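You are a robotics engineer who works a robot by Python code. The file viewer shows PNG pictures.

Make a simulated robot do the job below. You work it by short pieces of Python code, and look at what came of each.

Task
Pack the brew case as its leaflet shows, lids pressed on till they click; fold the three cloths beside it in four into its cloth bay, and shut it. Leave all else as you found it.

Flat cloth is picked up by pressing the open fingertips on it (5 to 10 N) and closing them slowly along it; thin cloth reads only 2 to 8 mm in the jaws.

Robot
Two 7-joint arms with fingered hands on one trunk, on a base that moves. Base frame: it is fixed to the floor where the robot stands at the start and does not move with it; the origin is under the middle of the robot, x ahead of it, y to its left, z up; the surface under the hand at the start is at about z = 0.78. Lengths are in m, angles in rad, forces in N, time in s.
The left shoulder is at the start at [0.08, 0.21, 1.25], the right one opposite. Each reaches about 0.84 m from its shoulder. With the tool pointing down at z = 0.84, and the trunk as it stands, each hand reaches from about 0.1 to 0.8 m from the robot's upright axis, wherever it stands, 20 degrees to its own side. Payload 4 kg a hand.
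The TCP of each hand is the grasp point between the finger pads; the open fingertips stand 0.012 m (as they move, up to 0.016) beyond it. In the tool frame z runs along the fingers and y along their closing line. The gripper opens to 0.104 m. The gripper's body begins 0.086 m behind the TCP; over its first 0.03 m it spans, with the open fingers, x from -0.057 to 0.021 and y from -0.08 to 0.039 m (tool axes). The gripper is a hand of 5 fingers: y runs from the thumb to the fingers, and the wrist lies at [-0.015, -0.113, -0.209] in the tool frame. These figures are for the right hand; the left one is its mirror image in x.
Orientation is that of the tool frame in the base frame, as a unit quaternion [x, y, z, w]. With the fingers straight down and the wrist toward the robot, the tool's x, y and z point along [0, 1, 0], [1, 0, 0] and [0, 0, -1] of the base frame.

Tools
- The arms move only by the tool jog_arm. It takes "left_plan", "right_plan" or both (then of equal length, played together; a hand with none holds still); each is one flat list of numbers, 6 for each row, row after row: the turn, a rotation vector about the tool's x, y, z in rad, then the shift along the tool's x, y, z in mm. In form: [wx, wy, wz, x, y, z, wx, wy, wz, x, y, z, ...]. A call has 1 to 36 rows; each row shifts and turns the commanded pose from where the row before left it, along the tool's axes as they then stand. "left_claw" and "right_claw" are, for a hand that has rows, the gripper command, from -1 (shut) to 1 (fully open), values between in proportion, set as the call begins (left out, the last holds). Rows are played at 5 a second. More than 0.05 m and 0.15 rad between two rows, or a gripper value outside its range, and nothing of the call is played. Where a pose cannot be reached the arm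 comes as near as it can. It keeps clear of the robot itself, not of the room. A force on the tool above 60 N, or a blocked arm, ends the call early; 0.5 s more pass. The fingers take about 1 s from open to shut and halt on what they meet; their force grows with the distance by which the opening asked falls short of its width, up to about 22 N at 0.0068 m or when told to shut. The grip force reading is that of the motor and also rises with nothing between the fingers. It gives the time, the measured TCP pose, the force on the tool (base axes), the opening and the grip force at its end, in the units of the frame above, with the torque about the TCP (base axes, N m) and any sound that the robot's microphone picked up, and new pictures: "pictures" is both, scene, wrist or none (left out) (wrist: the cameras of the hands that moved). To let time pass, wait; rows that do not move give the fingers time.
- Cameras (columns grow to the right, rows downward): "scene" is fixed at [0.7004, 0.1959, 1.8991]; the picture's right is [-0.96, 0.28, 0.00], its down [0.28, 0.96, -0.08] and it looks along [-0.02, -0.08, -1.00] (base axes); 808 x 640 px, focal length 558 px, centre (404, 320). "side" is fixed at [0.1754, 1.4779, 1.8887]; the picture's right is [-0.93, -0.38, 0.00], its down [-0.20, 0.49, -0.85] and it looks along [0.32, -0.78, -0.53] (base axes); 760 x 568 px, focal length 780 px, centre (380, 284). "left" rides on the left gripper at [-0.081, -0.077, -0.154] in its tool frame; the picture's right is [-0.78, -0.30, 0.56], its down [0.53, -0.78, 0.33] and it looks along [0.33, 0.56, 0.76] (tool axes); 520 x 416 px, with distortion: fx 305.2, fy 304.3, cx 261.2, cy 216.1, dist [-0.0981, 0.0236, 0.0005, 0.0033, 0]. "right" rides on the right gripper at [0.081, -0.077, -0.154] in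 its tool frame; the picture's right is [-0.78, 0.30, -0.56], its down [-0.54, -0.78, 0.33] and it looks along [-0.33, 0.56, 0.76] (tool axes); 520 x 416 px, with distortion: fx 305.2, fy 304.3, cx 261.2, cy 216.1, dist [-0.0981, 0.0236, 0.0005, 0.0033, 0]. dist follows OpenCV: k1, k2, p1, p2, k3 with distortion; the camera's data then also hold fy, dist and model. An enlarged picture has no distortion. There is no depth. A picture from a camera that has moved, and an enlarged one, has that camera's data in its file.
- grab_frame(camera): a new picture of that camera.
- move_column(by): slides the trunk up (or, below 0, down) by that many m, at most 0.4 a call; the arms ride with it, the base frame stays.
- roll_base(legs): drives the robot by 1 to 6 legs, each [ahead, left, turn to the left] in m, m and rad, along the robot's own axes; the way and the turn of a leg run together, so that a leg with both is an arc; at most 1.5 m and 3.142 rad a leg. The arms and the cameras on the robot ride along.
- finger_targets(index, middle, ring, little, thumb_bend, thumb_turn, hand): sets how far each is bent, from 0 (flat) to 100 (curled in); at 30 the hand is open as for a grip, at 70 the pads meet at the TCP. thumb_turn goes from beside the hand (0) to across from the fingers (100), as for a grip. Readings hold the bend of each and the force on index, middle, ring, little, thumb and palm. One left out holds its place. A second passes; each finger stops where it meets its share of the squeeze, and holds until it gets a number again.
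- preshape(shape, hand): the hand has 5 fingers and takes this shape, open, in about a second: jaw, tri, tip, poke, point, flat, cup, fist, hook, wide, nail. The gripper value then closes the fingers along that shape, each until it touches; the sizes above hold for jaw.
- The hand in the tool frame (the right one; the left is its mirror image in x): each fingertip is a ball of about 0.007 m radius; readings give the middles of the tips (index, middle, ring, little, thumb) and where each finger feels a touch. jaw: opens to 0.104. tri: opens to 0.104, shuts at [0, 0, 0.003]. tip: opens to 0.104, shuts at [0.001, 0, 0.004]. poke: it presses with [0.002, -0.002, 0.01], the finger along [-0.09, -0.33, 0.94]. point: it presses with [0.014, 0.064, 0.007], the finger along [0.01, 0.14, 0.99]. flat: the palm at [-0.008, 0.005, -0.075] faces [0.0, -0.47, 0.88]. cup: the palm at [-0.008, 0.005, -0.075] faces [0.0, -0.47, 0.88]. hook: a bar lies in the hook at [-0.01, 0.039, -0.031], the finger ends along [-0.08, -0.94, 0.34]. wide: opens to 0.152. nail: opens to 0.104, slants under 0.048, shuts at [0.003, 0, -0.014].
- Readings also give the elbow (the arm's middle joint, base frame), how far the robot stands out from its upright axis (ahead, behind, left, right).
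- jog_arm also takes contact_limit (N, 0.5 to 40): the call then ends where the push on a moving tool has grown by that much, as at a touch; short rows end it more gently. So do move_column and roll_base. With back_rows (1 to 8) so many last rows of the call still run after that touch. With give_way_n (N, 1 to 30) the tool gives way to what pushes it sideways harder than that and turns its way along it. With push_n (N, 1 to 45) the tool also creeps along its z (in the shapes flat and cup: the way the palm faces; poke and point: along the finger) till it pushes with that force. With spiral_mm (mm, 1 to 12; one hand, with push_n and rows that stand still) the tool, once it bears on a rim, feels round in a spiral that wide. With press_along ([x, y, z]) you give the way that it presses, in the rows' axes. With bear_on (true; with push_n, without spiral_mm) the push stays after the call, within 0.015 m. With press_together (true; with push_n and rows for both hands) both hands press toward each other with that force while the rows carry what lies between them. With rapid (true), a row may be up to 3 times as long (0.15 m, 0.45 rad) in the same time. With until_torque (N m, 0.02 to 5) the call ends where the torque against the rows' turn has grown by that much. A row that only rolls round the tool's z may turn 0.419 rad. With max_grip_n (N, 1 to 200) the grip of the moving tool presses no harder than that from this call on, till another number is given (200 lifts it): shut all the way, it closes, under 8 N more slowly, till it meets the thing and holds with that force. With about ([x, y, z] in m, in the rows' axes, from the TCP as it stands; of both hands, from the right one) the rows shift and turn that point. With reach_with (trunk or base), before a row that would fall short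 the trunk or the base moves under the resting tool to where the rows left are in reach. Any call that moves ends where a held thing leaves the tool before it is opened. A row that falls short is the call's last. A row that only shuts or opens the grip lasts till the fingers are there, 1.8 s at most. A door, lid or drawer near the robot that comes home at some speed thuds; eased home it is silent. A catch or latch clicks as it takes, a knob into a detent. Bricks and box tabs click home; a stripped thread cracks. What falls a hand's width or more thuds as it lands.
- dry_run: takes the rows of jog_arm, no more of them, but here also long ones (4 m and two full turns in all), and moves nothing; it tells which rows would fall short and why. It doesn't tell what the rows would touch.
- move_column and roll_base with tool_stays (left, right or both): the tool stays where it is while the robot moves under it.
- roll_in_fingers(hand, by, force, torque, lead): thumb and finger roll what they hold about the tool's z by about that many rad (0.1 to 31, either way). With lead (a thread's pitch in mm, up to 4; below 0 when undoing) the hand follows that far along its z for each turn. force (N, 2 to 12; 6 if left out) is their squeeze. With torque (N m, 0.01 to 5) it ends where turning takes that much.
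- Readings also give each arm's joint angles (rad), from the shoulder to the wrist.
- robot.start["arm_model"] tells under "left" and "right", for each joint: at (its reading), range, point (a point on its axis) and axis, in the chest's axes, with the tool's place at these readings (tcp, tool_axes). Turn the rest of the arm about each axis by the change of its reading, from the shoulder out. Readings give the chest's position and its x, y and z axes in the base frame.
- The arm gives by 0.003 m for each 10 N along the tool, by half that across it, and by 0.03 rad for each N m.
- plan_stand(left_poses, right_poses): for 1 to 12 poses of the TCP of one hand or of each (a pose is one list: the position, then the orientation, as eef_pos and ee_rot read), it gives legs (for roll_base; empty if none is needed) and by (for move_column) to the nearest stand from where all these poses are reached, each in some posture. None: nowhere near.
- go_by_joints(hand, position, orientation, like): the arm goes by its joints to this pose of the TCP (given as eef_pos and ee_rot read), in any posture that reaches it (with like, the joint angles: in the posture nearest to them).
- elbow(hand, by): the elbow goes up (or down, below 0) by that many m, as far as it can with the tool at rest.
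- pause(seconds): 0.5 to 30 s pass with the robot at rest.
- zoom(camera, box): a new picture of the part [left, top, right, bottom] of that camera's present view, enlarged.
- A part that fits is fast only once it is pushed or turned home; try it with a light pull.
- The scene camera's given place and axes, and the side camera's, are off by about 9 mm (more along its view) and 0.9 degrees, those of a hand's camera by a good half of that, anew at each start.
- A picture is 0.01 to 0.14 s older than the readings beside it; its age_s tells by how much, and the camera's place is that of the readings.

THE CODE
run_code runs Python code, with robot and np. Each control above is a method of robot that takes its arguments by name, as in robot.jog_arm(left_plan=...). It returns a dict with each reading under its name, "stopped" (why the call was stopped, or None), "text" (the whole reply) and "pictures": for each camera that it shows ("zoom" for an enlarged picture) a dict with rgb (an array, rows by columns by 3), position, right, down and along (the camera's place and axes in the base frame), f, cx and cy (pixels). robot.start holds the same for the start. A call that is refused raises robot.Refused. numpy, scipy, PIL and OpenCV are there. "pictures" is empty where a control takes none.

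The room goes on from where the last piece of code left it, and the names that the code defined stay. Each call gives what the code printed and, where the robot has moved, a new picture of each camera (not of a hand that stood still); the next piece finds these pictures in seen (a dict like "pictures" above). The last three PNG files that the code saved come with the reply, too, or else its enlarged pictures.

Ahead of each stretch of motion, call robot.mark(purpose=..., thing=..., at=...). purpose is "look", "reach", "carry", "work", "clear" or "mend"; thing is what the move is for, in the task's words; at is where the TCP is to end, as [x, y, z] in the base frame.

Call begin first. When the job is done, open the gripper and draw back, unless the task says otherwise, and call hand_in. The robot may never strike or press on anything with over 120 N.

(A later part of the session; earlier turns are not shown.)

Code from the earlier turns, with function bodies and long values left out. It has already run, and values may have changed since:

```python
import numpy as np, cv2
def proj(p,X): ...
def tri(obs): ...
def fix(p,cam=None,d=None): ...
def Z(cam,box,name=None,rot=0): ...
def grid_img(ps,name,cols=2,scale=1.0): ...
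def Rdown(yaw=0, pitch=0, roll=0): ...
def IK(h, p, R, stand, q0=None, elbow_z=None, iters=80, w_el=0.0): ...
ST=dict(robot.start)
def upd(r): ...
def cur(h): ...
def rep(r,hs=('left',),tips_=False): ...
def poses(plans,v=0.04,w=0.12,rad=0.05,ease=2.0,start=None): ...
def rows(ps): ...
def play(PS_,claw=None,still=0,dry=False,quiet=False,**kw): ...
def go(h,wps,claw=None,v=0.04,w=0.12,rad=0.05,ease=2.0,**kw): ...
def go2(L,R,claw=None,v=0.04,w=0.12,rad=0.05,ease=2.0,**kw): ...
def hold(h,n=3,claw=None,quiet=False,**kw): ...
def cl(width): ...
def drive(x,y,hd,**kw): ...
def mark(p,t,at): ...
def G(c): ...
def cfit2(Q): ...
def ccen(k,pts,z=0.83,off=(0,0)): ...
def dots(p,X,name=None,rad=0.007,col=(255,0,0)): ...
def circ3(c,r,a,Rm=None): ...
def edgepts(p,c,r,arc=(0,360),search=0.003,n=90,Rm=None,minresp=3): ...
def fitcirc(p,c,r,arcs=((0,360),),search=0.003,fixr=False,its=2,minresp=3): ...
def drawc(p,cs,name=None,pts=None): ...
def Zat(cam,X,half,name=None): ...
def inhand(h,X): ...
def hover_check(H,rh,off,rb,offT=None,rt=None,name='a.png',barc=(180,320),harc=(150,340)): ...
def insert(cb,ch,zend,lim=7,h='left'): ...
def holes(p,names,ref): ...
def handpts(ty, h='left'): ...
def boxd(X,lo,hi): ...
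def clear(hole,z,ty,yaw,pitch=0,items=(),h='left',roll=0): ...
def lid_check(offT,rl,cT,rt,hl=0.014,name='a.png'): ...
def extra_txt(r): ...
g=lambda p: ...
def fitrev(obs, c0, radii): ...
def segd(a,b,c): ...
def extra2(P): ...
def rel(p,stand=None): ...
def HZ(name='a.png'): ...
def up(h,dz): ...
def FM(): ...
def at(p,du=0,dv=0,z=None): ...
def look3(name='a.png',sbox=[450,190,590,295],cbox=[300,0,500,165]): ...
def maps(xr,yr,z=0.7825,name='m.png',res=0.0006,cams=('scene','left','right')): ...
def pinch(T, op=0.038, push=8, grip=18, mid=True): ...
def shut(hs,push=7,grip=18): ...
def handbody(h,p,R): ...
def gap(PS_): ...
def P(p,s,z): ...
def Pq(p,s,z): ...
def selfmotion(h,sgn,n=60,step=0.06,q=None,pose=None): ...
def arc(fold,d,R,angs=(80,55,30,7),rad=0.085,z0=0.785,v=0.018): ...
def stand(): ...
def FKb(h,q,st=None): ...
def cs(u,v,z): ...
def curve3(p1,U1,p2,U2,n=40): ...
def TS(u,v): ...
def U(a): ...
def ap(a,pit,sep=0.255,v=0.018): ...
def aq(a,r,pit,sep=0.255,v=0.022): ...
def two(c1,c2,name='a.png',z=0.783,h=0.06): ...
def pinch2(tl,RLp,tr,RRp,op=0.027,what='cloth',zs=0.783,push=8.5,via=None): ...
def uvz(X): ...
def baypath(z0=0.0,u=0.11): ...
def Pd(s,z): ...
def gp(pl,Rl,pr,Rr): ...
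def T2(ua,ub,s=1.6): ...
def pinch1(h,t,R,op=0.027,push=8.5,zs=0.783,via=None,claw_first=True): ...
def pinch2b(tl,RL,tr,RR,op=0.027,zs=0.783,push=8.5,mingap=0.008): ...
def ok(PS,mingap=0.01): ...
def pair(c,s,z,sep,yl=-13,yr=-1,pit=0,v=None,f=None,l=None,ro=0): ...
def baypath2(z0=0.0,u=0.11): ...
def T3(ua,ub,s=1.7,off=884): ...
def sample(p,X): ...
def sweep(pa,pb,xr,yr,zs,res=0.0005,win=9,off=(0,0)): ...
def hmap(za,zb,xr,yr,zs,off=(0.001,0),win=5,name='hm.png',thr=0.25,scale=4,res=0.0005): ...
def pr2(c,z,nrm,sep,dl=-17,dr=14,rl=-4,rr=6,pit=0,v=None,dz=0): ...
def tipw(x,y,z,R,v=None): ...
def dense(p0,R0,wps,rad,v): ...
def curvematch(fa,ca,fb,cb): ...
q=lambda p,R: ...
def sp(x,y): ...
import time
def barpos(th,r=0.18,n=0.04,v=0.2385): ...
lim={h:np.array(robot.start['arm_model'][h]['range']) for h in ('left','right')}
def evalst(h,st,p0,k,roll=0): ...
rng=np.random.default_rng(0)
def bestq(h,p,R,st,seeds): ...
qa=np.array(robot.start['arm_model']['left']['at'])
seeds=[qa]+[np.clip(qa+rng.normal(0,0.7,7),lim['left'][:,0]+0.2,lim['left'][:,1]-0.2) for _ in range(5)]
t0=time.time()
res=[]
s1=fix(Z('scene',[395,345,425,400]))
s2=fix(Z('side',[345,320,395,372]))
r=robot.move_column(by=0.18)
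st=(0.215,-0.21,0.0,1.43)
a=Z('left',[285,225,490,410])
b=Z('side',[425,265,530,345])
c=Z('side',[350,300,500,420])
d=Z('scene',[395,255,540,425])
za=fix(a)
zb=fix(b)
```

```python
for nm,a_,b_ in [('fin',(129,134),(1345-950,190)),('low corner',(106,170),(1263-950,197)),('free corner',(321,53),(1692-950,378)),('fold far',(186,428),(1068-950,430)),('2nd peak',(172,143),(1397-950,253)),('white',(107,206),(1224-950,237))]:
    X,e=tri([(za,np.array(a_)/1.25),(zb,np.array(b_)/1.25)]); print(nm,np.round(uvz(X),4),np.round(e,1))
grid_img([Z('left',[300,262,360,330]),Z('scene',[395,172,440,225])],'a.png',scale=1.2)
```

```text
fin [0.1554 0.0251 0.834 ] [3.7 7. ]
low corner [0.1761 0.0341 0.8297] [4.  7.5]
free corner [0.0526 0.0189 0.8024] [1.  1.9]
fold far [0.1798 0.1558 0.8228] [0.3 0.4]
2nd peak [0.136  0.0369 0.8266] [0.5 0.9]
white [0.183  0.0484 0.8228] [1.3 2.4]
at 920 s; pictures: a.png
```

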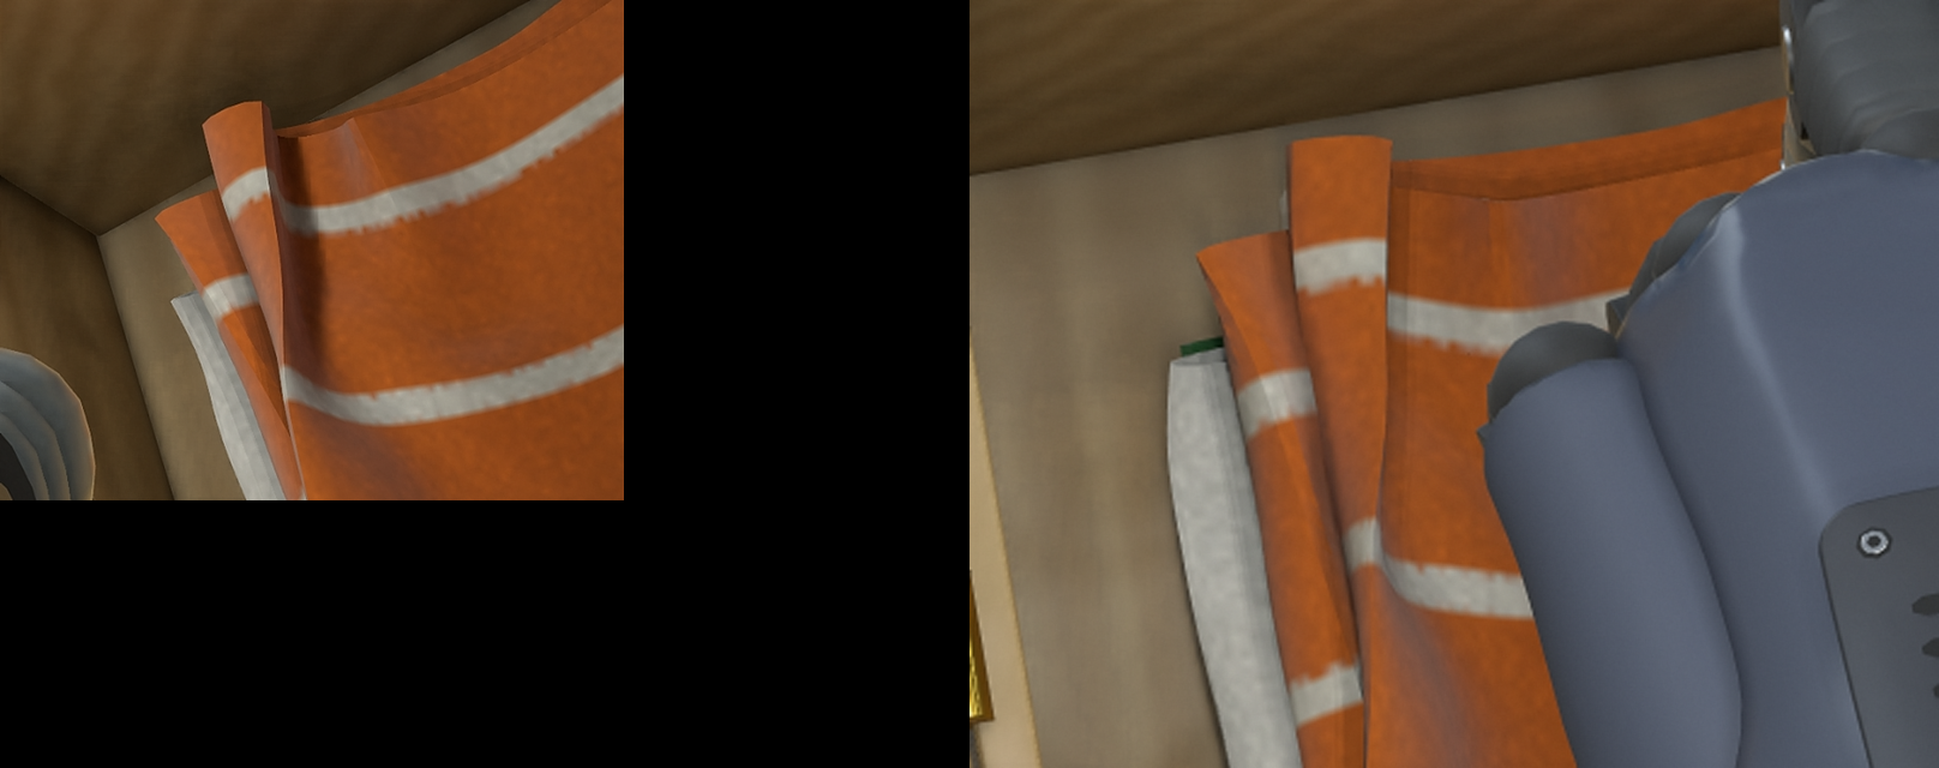

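```python
HU,HZ_=0.2195,0.8855
def marg(q): return float(np.min(np.minimum(q-lim['left'][:,0],lim['left'][:,1]-q)))
def track(st,k,p0=-46,roll=0):
    m,o=bestq('left',barpos(105),Rdown(-7,p0,roll),st,seeds)
    if o is None: return None
    q0=o['q']; out=[m]; qs=[q0]
    for th in np.linspace(105,0,11)[1:]:
        best=(-1,None)
        for i in range(6):
            o=IK('left',barpos(th),Rdown(-7,p0+k*(105-th),roll),st,q0=q0+(rng.normal(0,0.2,7) if i else 0),iters=25)
            if o['err']<0.001 and o['rerr']<0.01 and np.abs(o['q']-q0).max()<0.6 and marg(o['q'])>best[0]: best=(marg(o['q']),o)
        if best[1] is None: return out+[-1],qs,None
        q0=best[1]['q']; out.append(best[0]); qs.append(q0)
    return out,qs,best[1]
for st in [(0.215,-0.265,0.0,1.43),(0.19,-0.265,0.0,1.43),(0.215,-0.15,0.0,1.43),(0.19,-0.05,0,1.43),(0.19,-0.265,0.25,1.43)]:
    for k in (0.5,0.7,1.0):
        t=track(st,k)
        if t: print(st,k,np.round(t[0],2).tolist(),None if t[2] is None else (np.round(t[2]['el'],2),np.round(t[2]['q'],1)))
```

```text
(0.215, -0.265, 0.0, 1.43) 0.5 [0.35, 0.34, 0.36, 0.42, 0.5, 0.37, 0.36, 0.44, 0.55, 0.66, 0.77] (array([ 0.24, -0.14,  1.15]), array([ 0.9, -0.3,  0.2,  1.7,  0.8, -1.2, -1.4]))
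(0.215, -0.265, 0.0, 1.43) 0.7 [0.35, 0.33, 0.38, 0.65, 0.43, 0.28, 0.15, 0.02, -1.0] None
(0.215, -0.265, 0.0, 1.43) 1.0 [0.35, -1.0] None
(0.215, -0.15, 0.0, 1.43) 0.5 [0.43, 0.51, 0.61, 0.74, 0.74, 0.63, 0.45, 0.27, 0.1, -1.0] None
(0.215, -0.15, 0.0, 1.43) 0.7 [0.43, 0.51, 0.74, 0.79, 0.7, 0.51, 0.3, 0.07, -1.0] None
(0.215, -0.15, 0.0, 1.43) 1.0 [0.43, 0.5, 0.8, 0.75, 0.54, 0.3, -1.0] None
(0.19, -0.05, 0, 1.43) 0.5 [0.1, -1.0] None
(0.19, -0.05, 0, 1.43) 0.7 [0.1, -1.0] None
(0.19, -0.05, 0, 1.43) 1.0 [0.1, -1.0] None
at 920 s; pictures: none, as the robot has not moved
```

```python
mark('reach','brew case lid',[0.735,0.065,1.15])
PS=poses({'left':[([0.57,0.02,1.12],Rdown(-60,0),0.035),([0.612,0.055,1.15],Rdown(-6,-25),0.035)]},rad=0.04,w=0.14,ease=1.5)
if ok(PS):
    play(PS,claw={'left':cl(0.03)})
    r=drive(0.215,-0.255,0.01); print(stand()); rep(r,['left','right'])
    grid_img([G('left'),Z('side',[330,90,490,230])],'a.png',scale=1.2)
```

```text
gap 0.555
dry 14 rows: every row is in reach
t=922.8 left [0.6116 0.0559 1.1504] ypr [ -5.8 -24.8  -0.4] F [-1.4  0.3 -1.3] w 0.0295 g 0.2 ff [0.0, 0.0, 0.0, 0.0, 0.0, 0.0] el [0.324, 0.172, 1.303]
base [0.2148, -0.258, 0.01] None
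(0.2148, -0.258, 0.01, 1.25)
t=924.7 left [0.7344 0.0583 1.1509] ypr [ -6.8 -24.9  -0.2] F [ 0.2  0.1 -0.4] w 0.0295 g 0.0 ff [0.1, 0.1, 0.0, 0.1, 0.0, 0.1] el [0.448, 0.179, 1.303]
t=924.7 right [ 0.6518 -0.6302  1.0703] ypr [43.7 -0.5  0.2] F [-0.8 -0.8 -0.8] w 0.046 g 0.0 ff [0.0, 0.0, 0.0, 0.0, 0.1, 0.0] el [0.277, -0.731, 1.291]
at 925 s; pictures: scene, right, left, side, a.png
```

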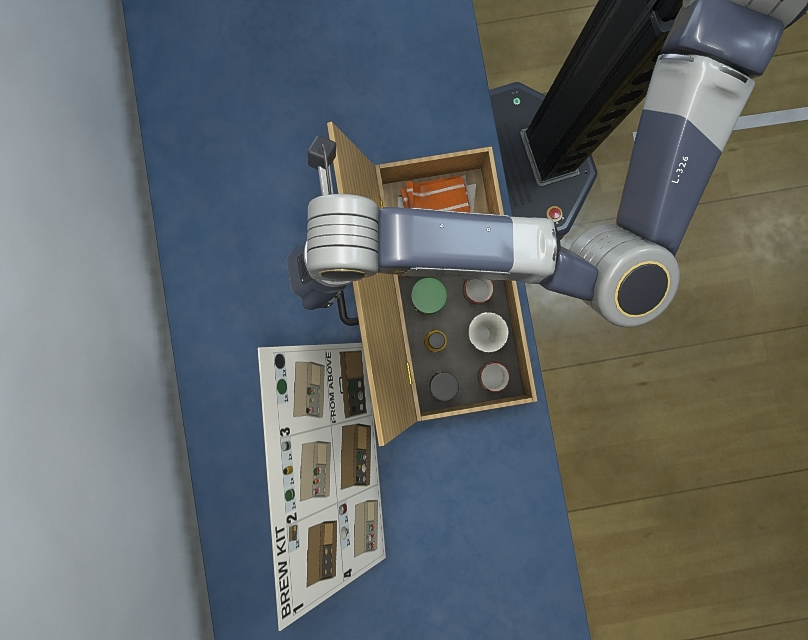

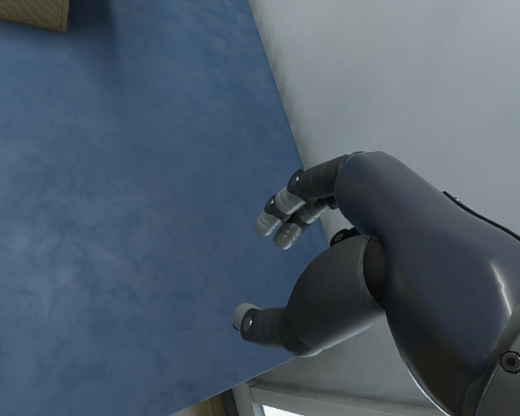

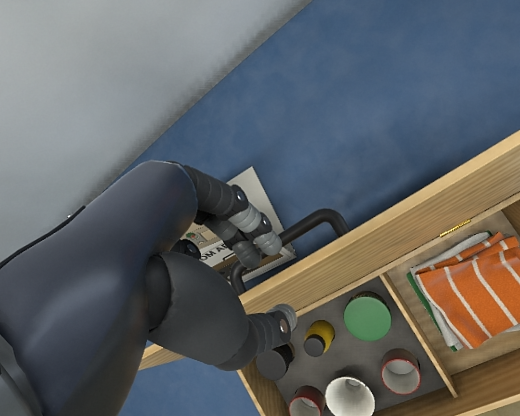

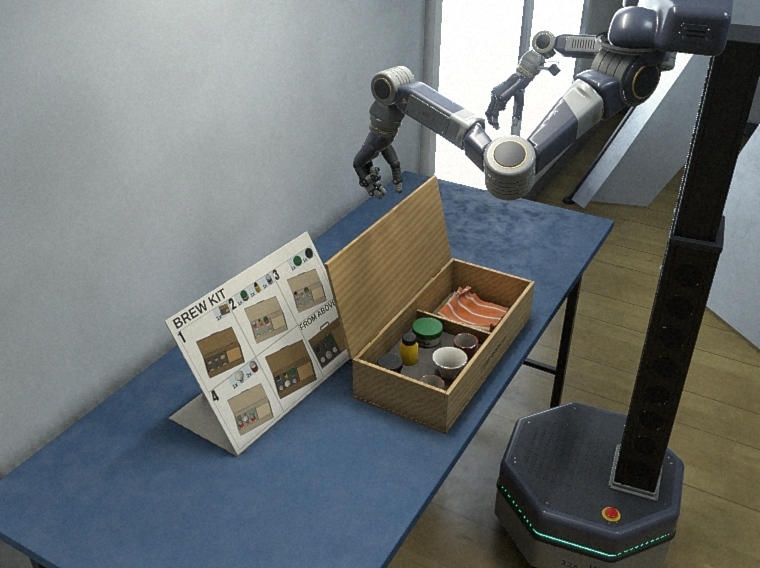

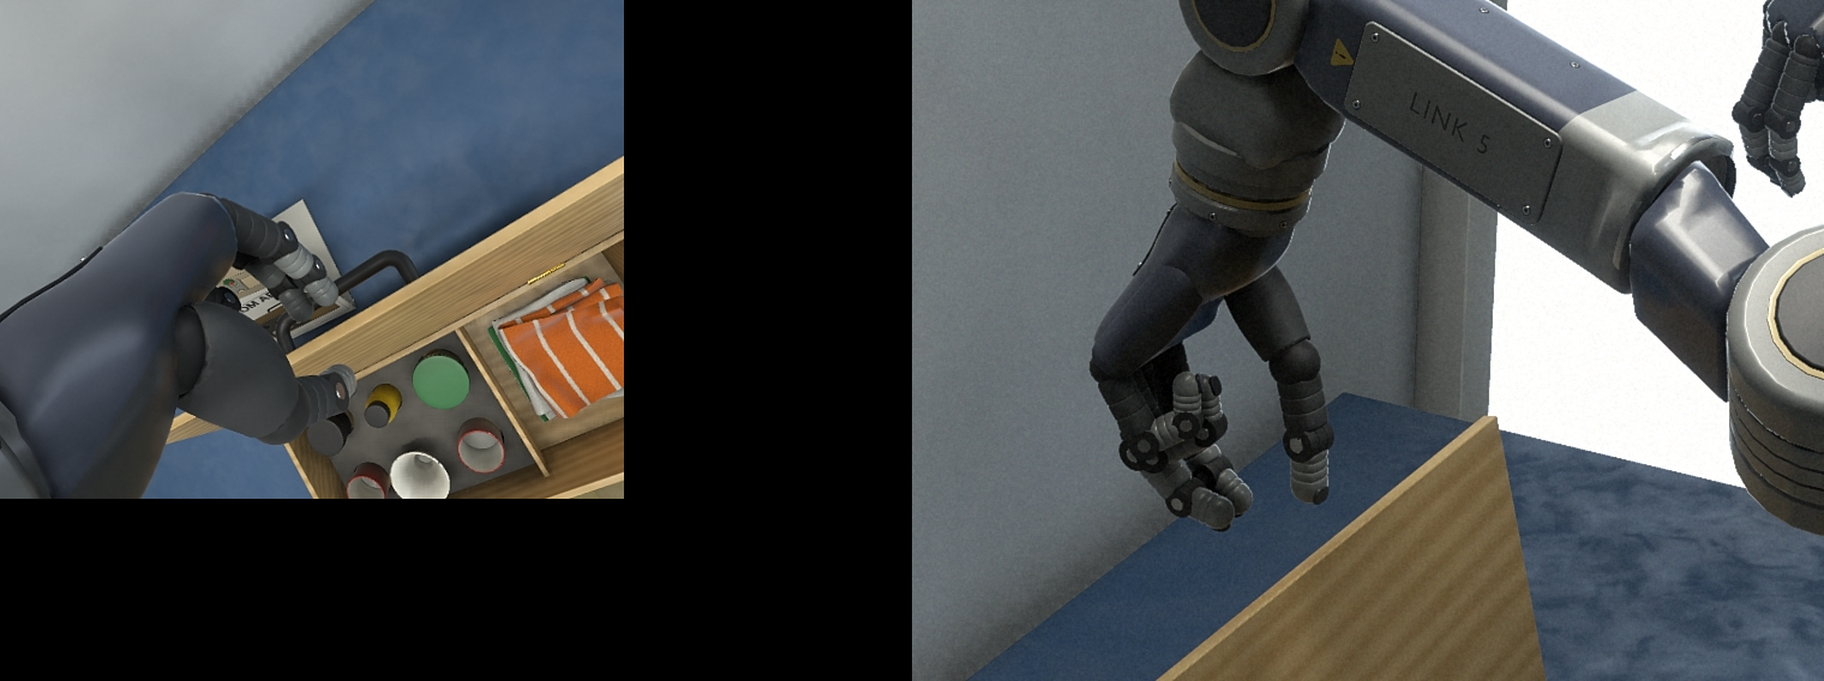

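```python
pl=G('left'); ps=G('scene'); pd=G('side')
from PIL import Image
Image.fromarray(pl['rgb']).resize((1040,832),Image.LANCZOS).save('l.png')
Image.fromarray(ps['rgb']).save('s.png')
Image.fromarray(pd['rgb']).save('d.png')
print(cur('left'))
```

```text
(array([0.7344, 0.0583, 1.1509]), Rotation.from_matrix(array([[ 0.1165,  0.9011, -0.4177],
                            [ 0.9932, -0.1068,  0.0467],
                            [-0.0026, -0.4203, -0.9074]])))
at 925 s; pictures: l.png, s.png, d.png
```

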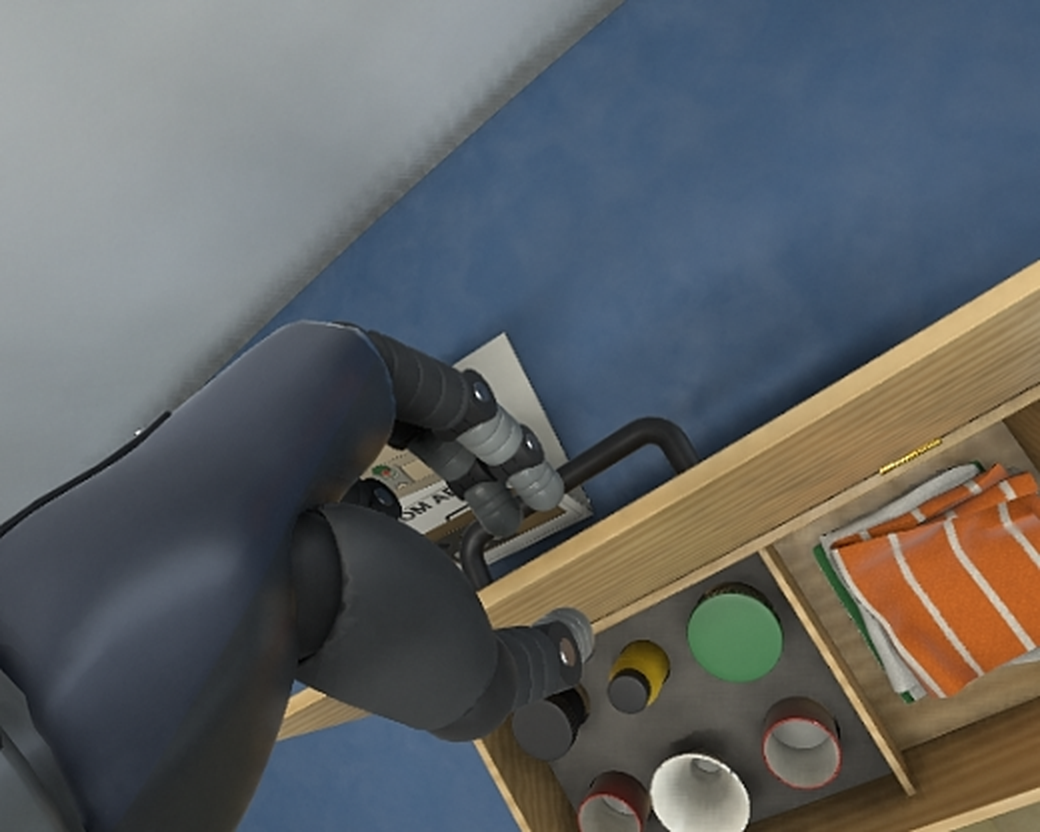

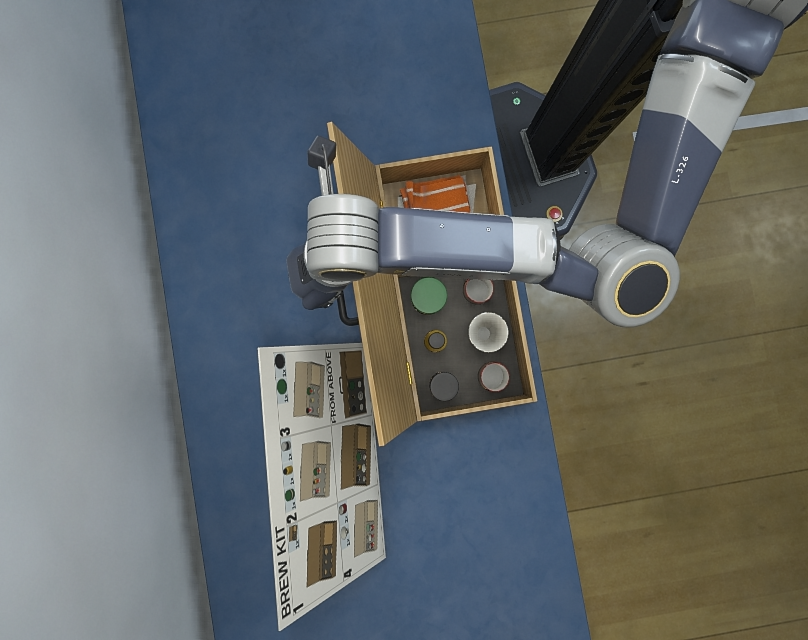

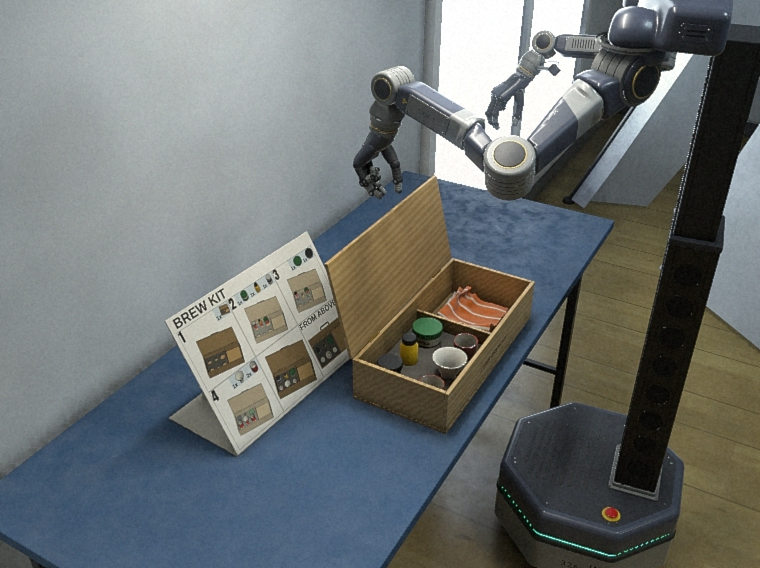

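```python
zl=Z('left',[205,180,375,316],'zl.png')
zs=Z('scene',[315,285,385,341],'zs.png')
print(zl['rgb'].shape,zs['rgb'].shape)
for k in ('position','f','cx','cy'): print(k,zl[k],zs[k])
print(uvz(np.array(zl['position'])),uvz(np.array(fix(zs)['position'])))
```

```text
(417, 520, 3) (640, 808, 3)
position [ 0.7205 -0.0219  1.3242] [0.7004 0.1959 1.8991]
f 916.4 6381.0
cx 171.6 1021.1
cy 110.1 400.0
[0.2742 0.1418 1.3242] [0.2262 0.3531 1.8975]
at 925 s; pictures: zl.png, zs.png
```

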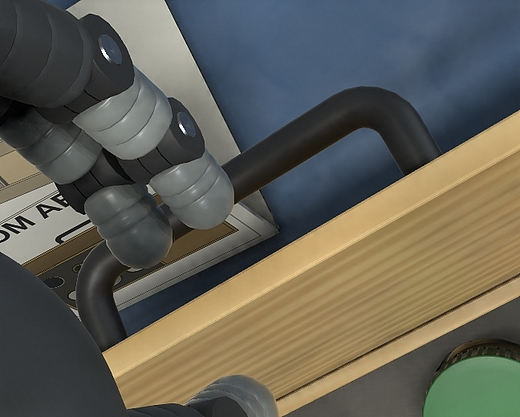

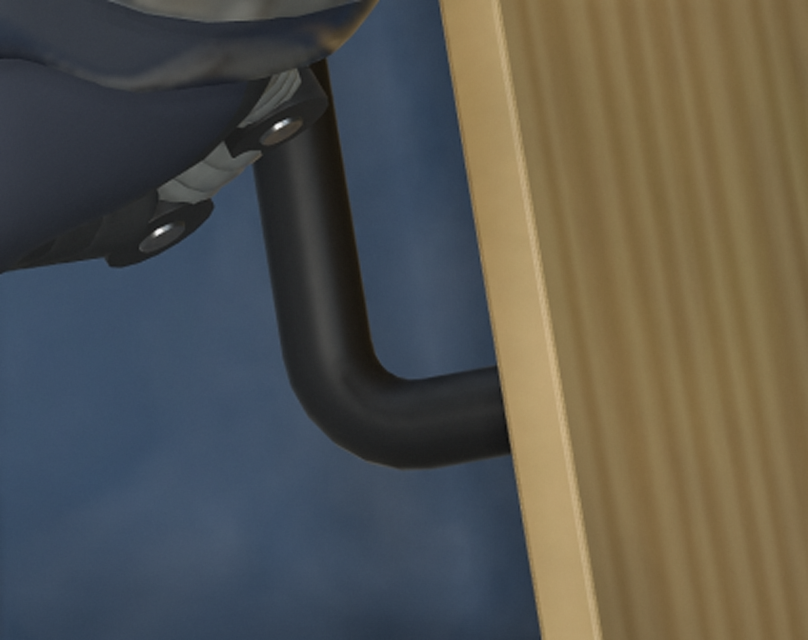

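```python
from scipy.optimize import least_squares
import cv2
def hcurve(r,n,hw,v0,rc,th=105):
    pts=[]
    for s in np.linspace(0,n-rc,60): pts.append((r,s,v0-hw))
    for a in np.linspace(0,np.pi/2,40): pts.append((r,n-rc+rc*np.sin(a),v0-hw+rc-rc*np.cos(a)))
    for s in np.linspace(v0-hw+rc,v0+hw-rc,200): pts.append((r,n,s))
    for a in np.linspace(np.pi/2,0,40): pts.append((r,n-rc+rc*np.sin(a),v0+hw-rc+rc*np.cos(a)))
    for s in np.linspace(n-rc,0,60): pts.append((r,s,v0+hw))
    return np.array([barpos(th,a,b,c) for a,b,c in pts])
fl_=fix(zl); fs_=fix(zs)
oL=np.array([(235,182),(280,153),(320,126),(350,108),(372,104),(395,118),(410,145),(420,165),(107,262),(95,287),(100,315),(108,340)],float)
oS=np.array([(302,200),(318,300),(328,360),(347,400),(380,420),(420,424),(480,414),(503,410)],float)
def pj(p,C): return np.array([proj(p,X) for X in C]).reshape(-1,2)
def res_(x,v0=None):
    C=hcurve(x[0],x[1],x[2],x[3],x[4])
    a=pj(fl_,C); b=pj(fs_,C)
    e=[np.min(np.linalg.norm(a-o,axis=1))/3.0 for o in oL]+[np.min(np.linalg.norm(b-o,axis=1))/7.5 for o in oS]
    return np.array(e+[(x[3]-0.2385)/0.003])
s=least_squares(res_,[0.18,0.04,0.056,0.2385,0.012],diff_step=1e-2,x_scale=0.01)
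print(s.x,np.round(res_(s.x),2)); print(barpos(105,s.x[0],s.x[1],s.x[3]))
C=hcurve(*s.x)
ims=[]
for p_,z_ in ((fl_,zl),(fs_,zs)):
    im=z_['rgb'].copy()
    for q in pj(p_,C): cv2.circle(im,(int(q[0]),int(q[1])),1,(255,0,0),-1)
    for n_ in (0,0.008):
        for v_ in np.linspace(0,0.477,200):
            q=proj(p_,barpos(105,0.2195,n_,v_)); q=np.ravel(q)
            cv2.circle(im,(int(q[0]),int(q[1])),1,(0,255,0),-1)
    ims.append(im)
Image.fromarray(ims[0]).resize((1040,834)).save('a.png'); Image.fromarray(ims[1]).save('b.png')
```

```text
[0.1889 0.0369 0.0549 0.2382 0.0119] [ 0.86  0.77  0.34  0.34  0.51  0.52  0.19  0.5   0.22  0.14  0.18  0.5   0.49  0.56  0.57  0.68  0.2   0.4   0.24  0.26 -0.11]
[0.7619 0.0701 1.0585]
at 925 s; pictures: a.png, b.png
```

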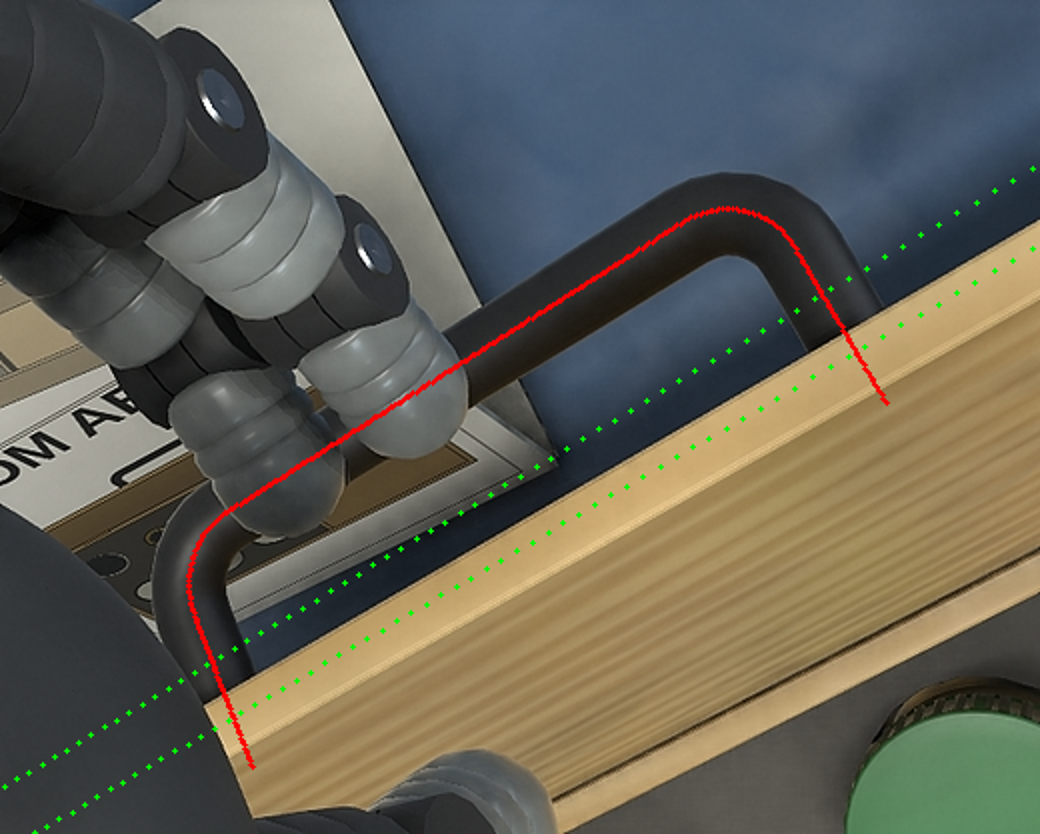

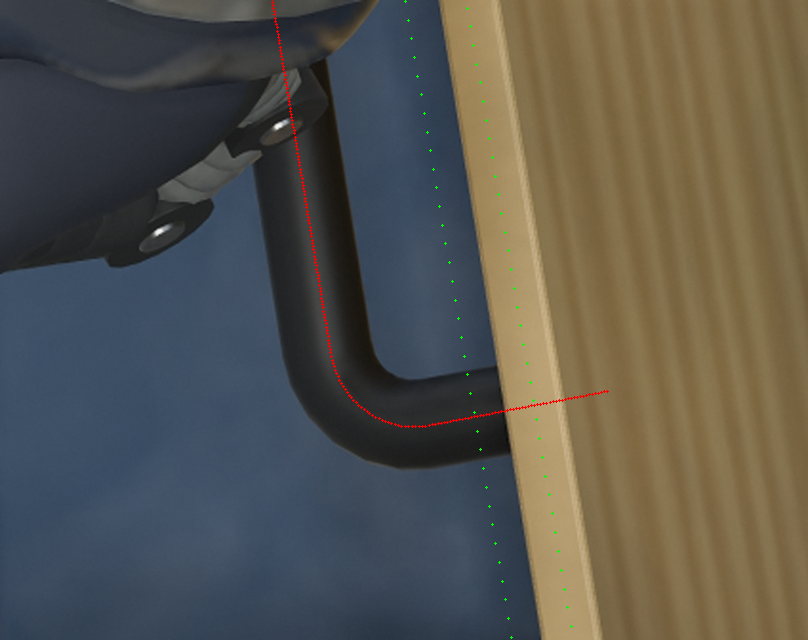

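```python
RB,NB=0.189,0.037
print({k:v for k,v in ST.items() if 'left' in k and ('tip' in k or 'bend' in k or 'joint' in k)} if isinstance(ST,dict) else type(ST))
def gpose(th,p0=-48,k=0.5,dz=0.003,back=0.0,r=None,n=None):
    R=Rdown(-7.05,p0+k*(105-th))
    return barpos(th,RB if r is None else r,NB if n is None else n,0.2385)+R.apply([-0.002,0,dz-back]),R
for p0,k in ((-48,0.5),(-45,0.5),(-50,0.5),(-48,0.45)):
    pre=gpose(105,p0,k,back=0.05); g0=gpose(105,p0,k)
    wps=[pre,g0]+[gpose(t,p0,k) for t in np.linspace(97,0,14)]
    PS=poses({'left':wps},rad=0.0,ease=1.0)
    print(p0,k,len(PS['left']),pre[0],g0[0],wps[-1][0])
    r=play(PS,dry=True)
```

```text
{'left_bend': [58.0, 59.0, 95.0, 96.0, 58.0, 100.0], 'left_fingertips': [[-0.0074, 0.0216, 0.0041], [0.0081, 0.0213, 0.0042], [0.025, -0.0073, -0.0561], [0.0353, -0.0079, -0.0626], [-0.0002, -0.0233, 0.0021]], 'left_joint angles': [0.895, 1.159, -1.18, 1.361, 1.031, -1.62, 0.183], "left joints allow a turn about the tool's z of": [1.396, -2.094]}
-48 0.5 16 [0.7965 0.0641 1.0899] [0.7597 0.0687 1.0565] [0.4905 0.1019 0.9195]
dry 15 rows: every row is in reach
-45 0.5 15 [0.7949 0.0643 1.0917] [0.7598 0.0686 1.0564] [0.4907 0.1019 0.9195]
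dry 14 rows: every row is in reach
-50 0.5 16 [0.7976 0.064  1.0887] [0.7596 0.0687 1.0566] [0.4904 0.102  0.9195]
dry 15 rows: every row is in reach
-48 0.45 16 [0.7965 0.0641 1.0899] [0.7597 0.0687 1.0565] [0.4903 0.102  0.9195]
dry 15 rows: every row is in reach
at 925 s; pictures: scene, side
```

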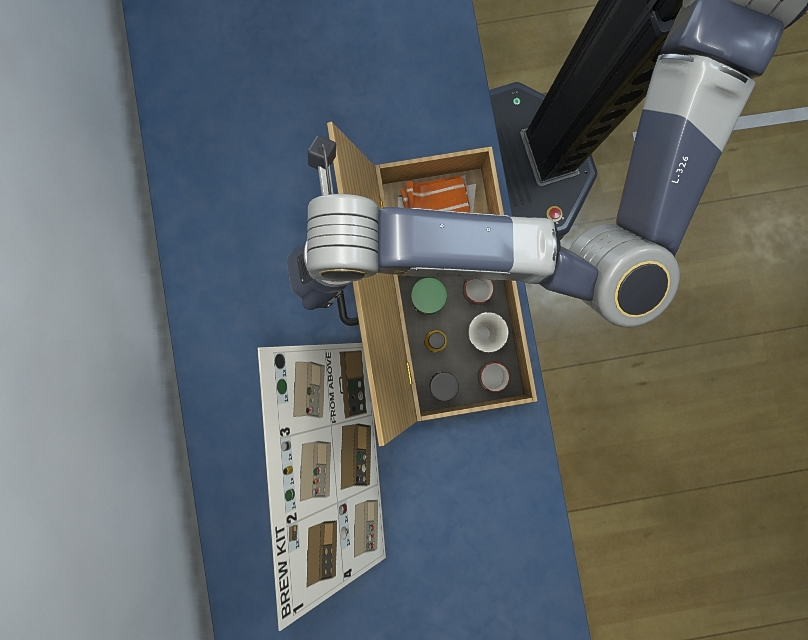

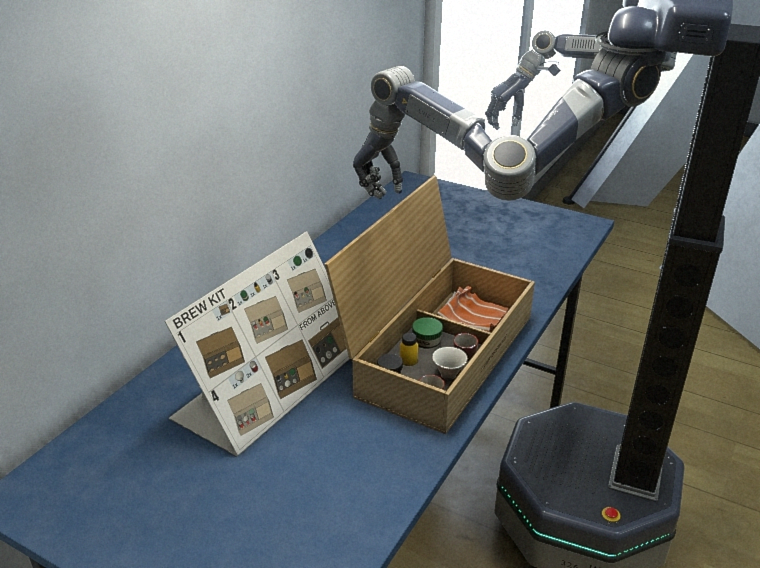

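```python
g0=gpose(105); pre=gpose(105,back=0.035)
mark('reach','brew case lid handle',g0[0])
mid=(np.array([0.785,0.063,1.118]),Rdown(-7.05,-43))
r=go('left',[mid,(pre[0],pre[1],0.02)],rad=0.02,ease=1.5)
p2=G('left')
zl2=Zat('left',barpos(105,RB,NB),90,'zl2.png')
fl2=fix(zl2)
im=zl2['rgb'].copy()
for q in pj(fl2,hcurve(*s.x)): cv2.circle(im,(int(q[0]),int(q[1])),1,(255,0,0),-1)
Image.fromarray(im).resize((im.shape[1]*2,im.shape[0]*2),Image.LANCZOS).save('zl2.png')
zd=Zat('side',barpos(105,RB,NB),70,'zd.png')
```

```text
t=927.3 left [0.7848 0.0649 1.0803] ypr [ -7.3 -48.   -0.4] F [-2.3  1.2 -0.3] w 0.0295 g 0.1 ff [0.0, 0.0, 0.0, 0.1, 0.0, 0.0] el [0.564, 0.058, 1.348]
at 927 s; pictures: scene, left, side, zl2.png, zd.png
```

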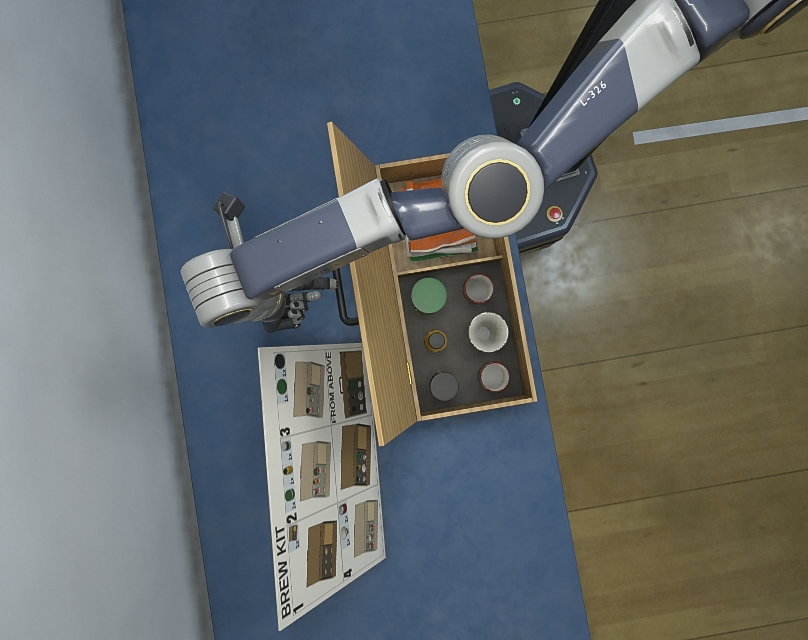

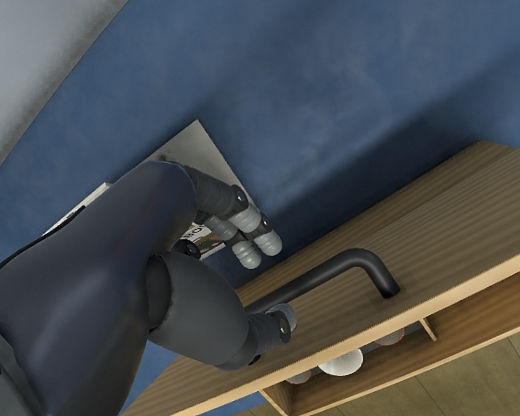

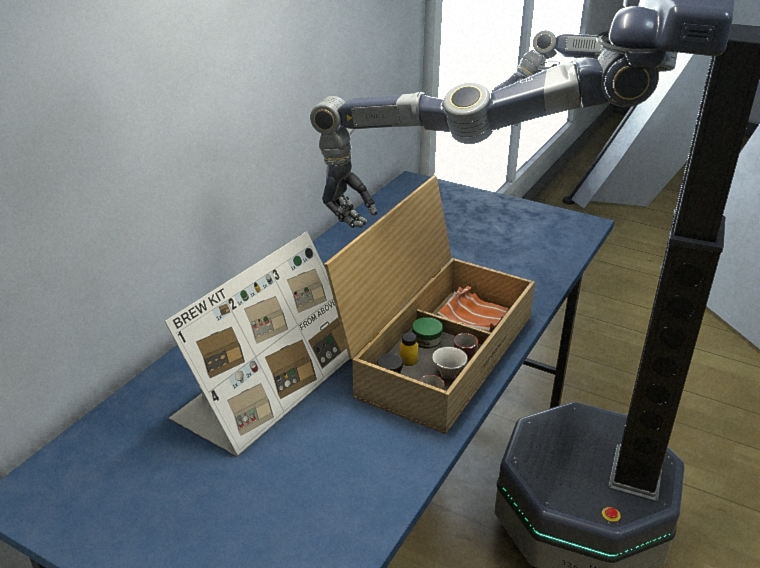

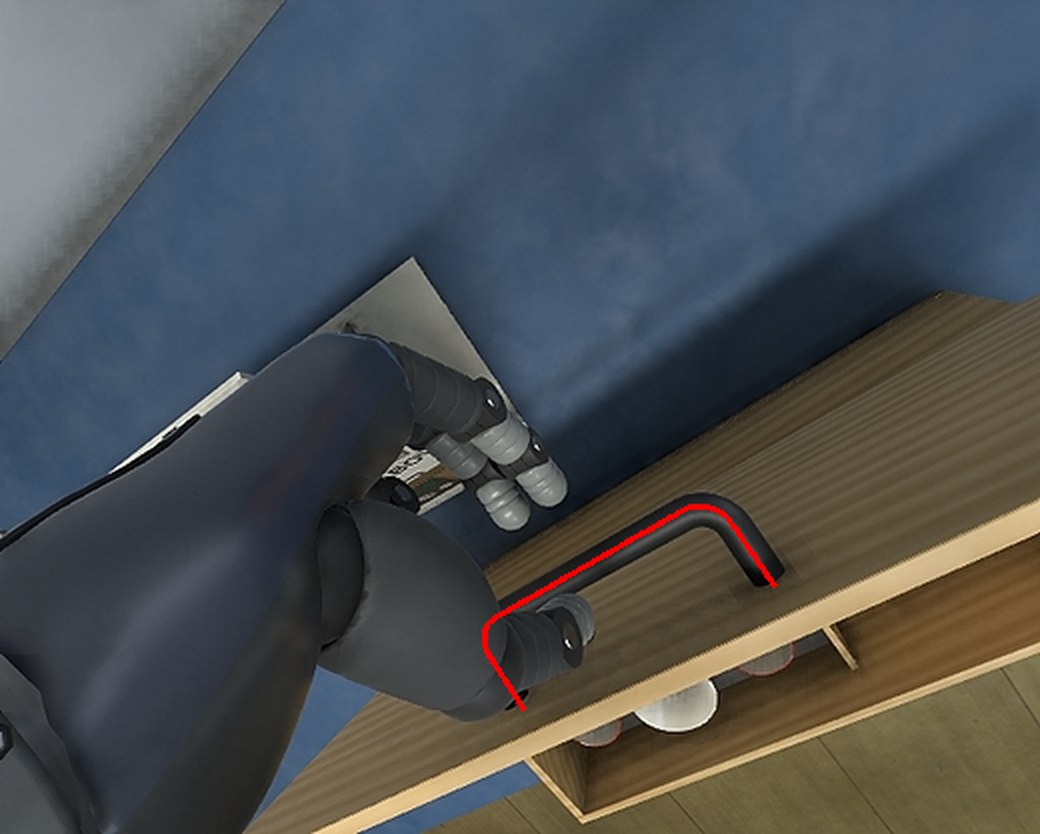

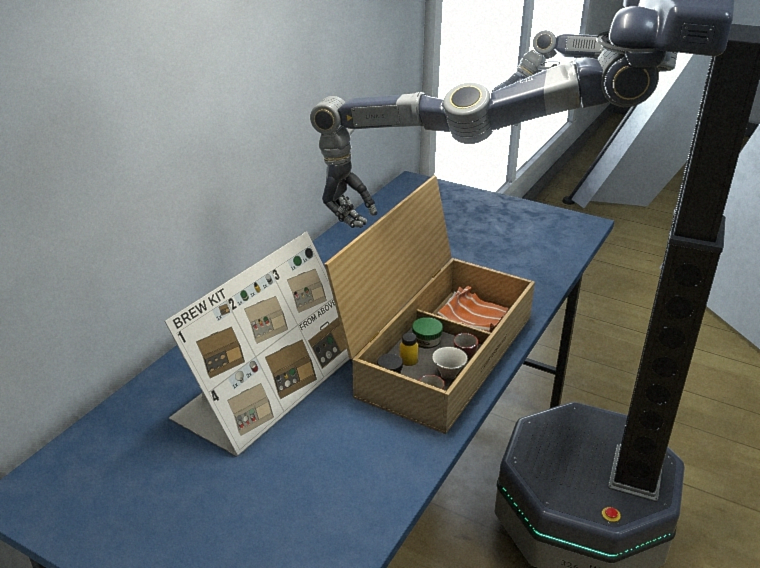

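```python
z3=Z('left',[260,215,430,351]); f3=fix(z3)
z4=Z('left',[360,120,520,330]); f4=fix(z4)
def ov(z_,f_,name,sc=2):
    im=cv2.resize(z_['rgb'],None,fx=sc,fy=sc,interpolation=cv2.INTER_CUBIC)
    def dots(C,col):
        for q in pj(f_,C): cv2.circle(im,(int(q[0]*sc+0.5*sc),int(q[1]*sc+0.5*sc)),1,col,-1)
    dots(hcurve(*s.x)[::4],(255,0,0))
    vs=np.linspace(0,0.477,120)
    for rr,nn in ((0.2195,-0.004),(0.2195,0.004),(0,0.004)): dots([barpos(105,rr,nn,v_) for v_ in vs],(0,255,0))
    dots([cs(0.2195,v_,0.78) for v_ in vs],(0,255,255))
    dots([barpos(105,rr,0.004,0) for rr in np.linspace(0,0.2195,40)],(255,255,0))
    Image.fromarray(im).save(name)
ov(z3,f3,'a.png'); ov(z4,f4,'b.png')
z5=Z('side',[310,245,460,440]); ov(z5,fix(z5),'c.png',sc=2)
```

```text
at 927 s; pictures: a.png, b.png, c.png
```

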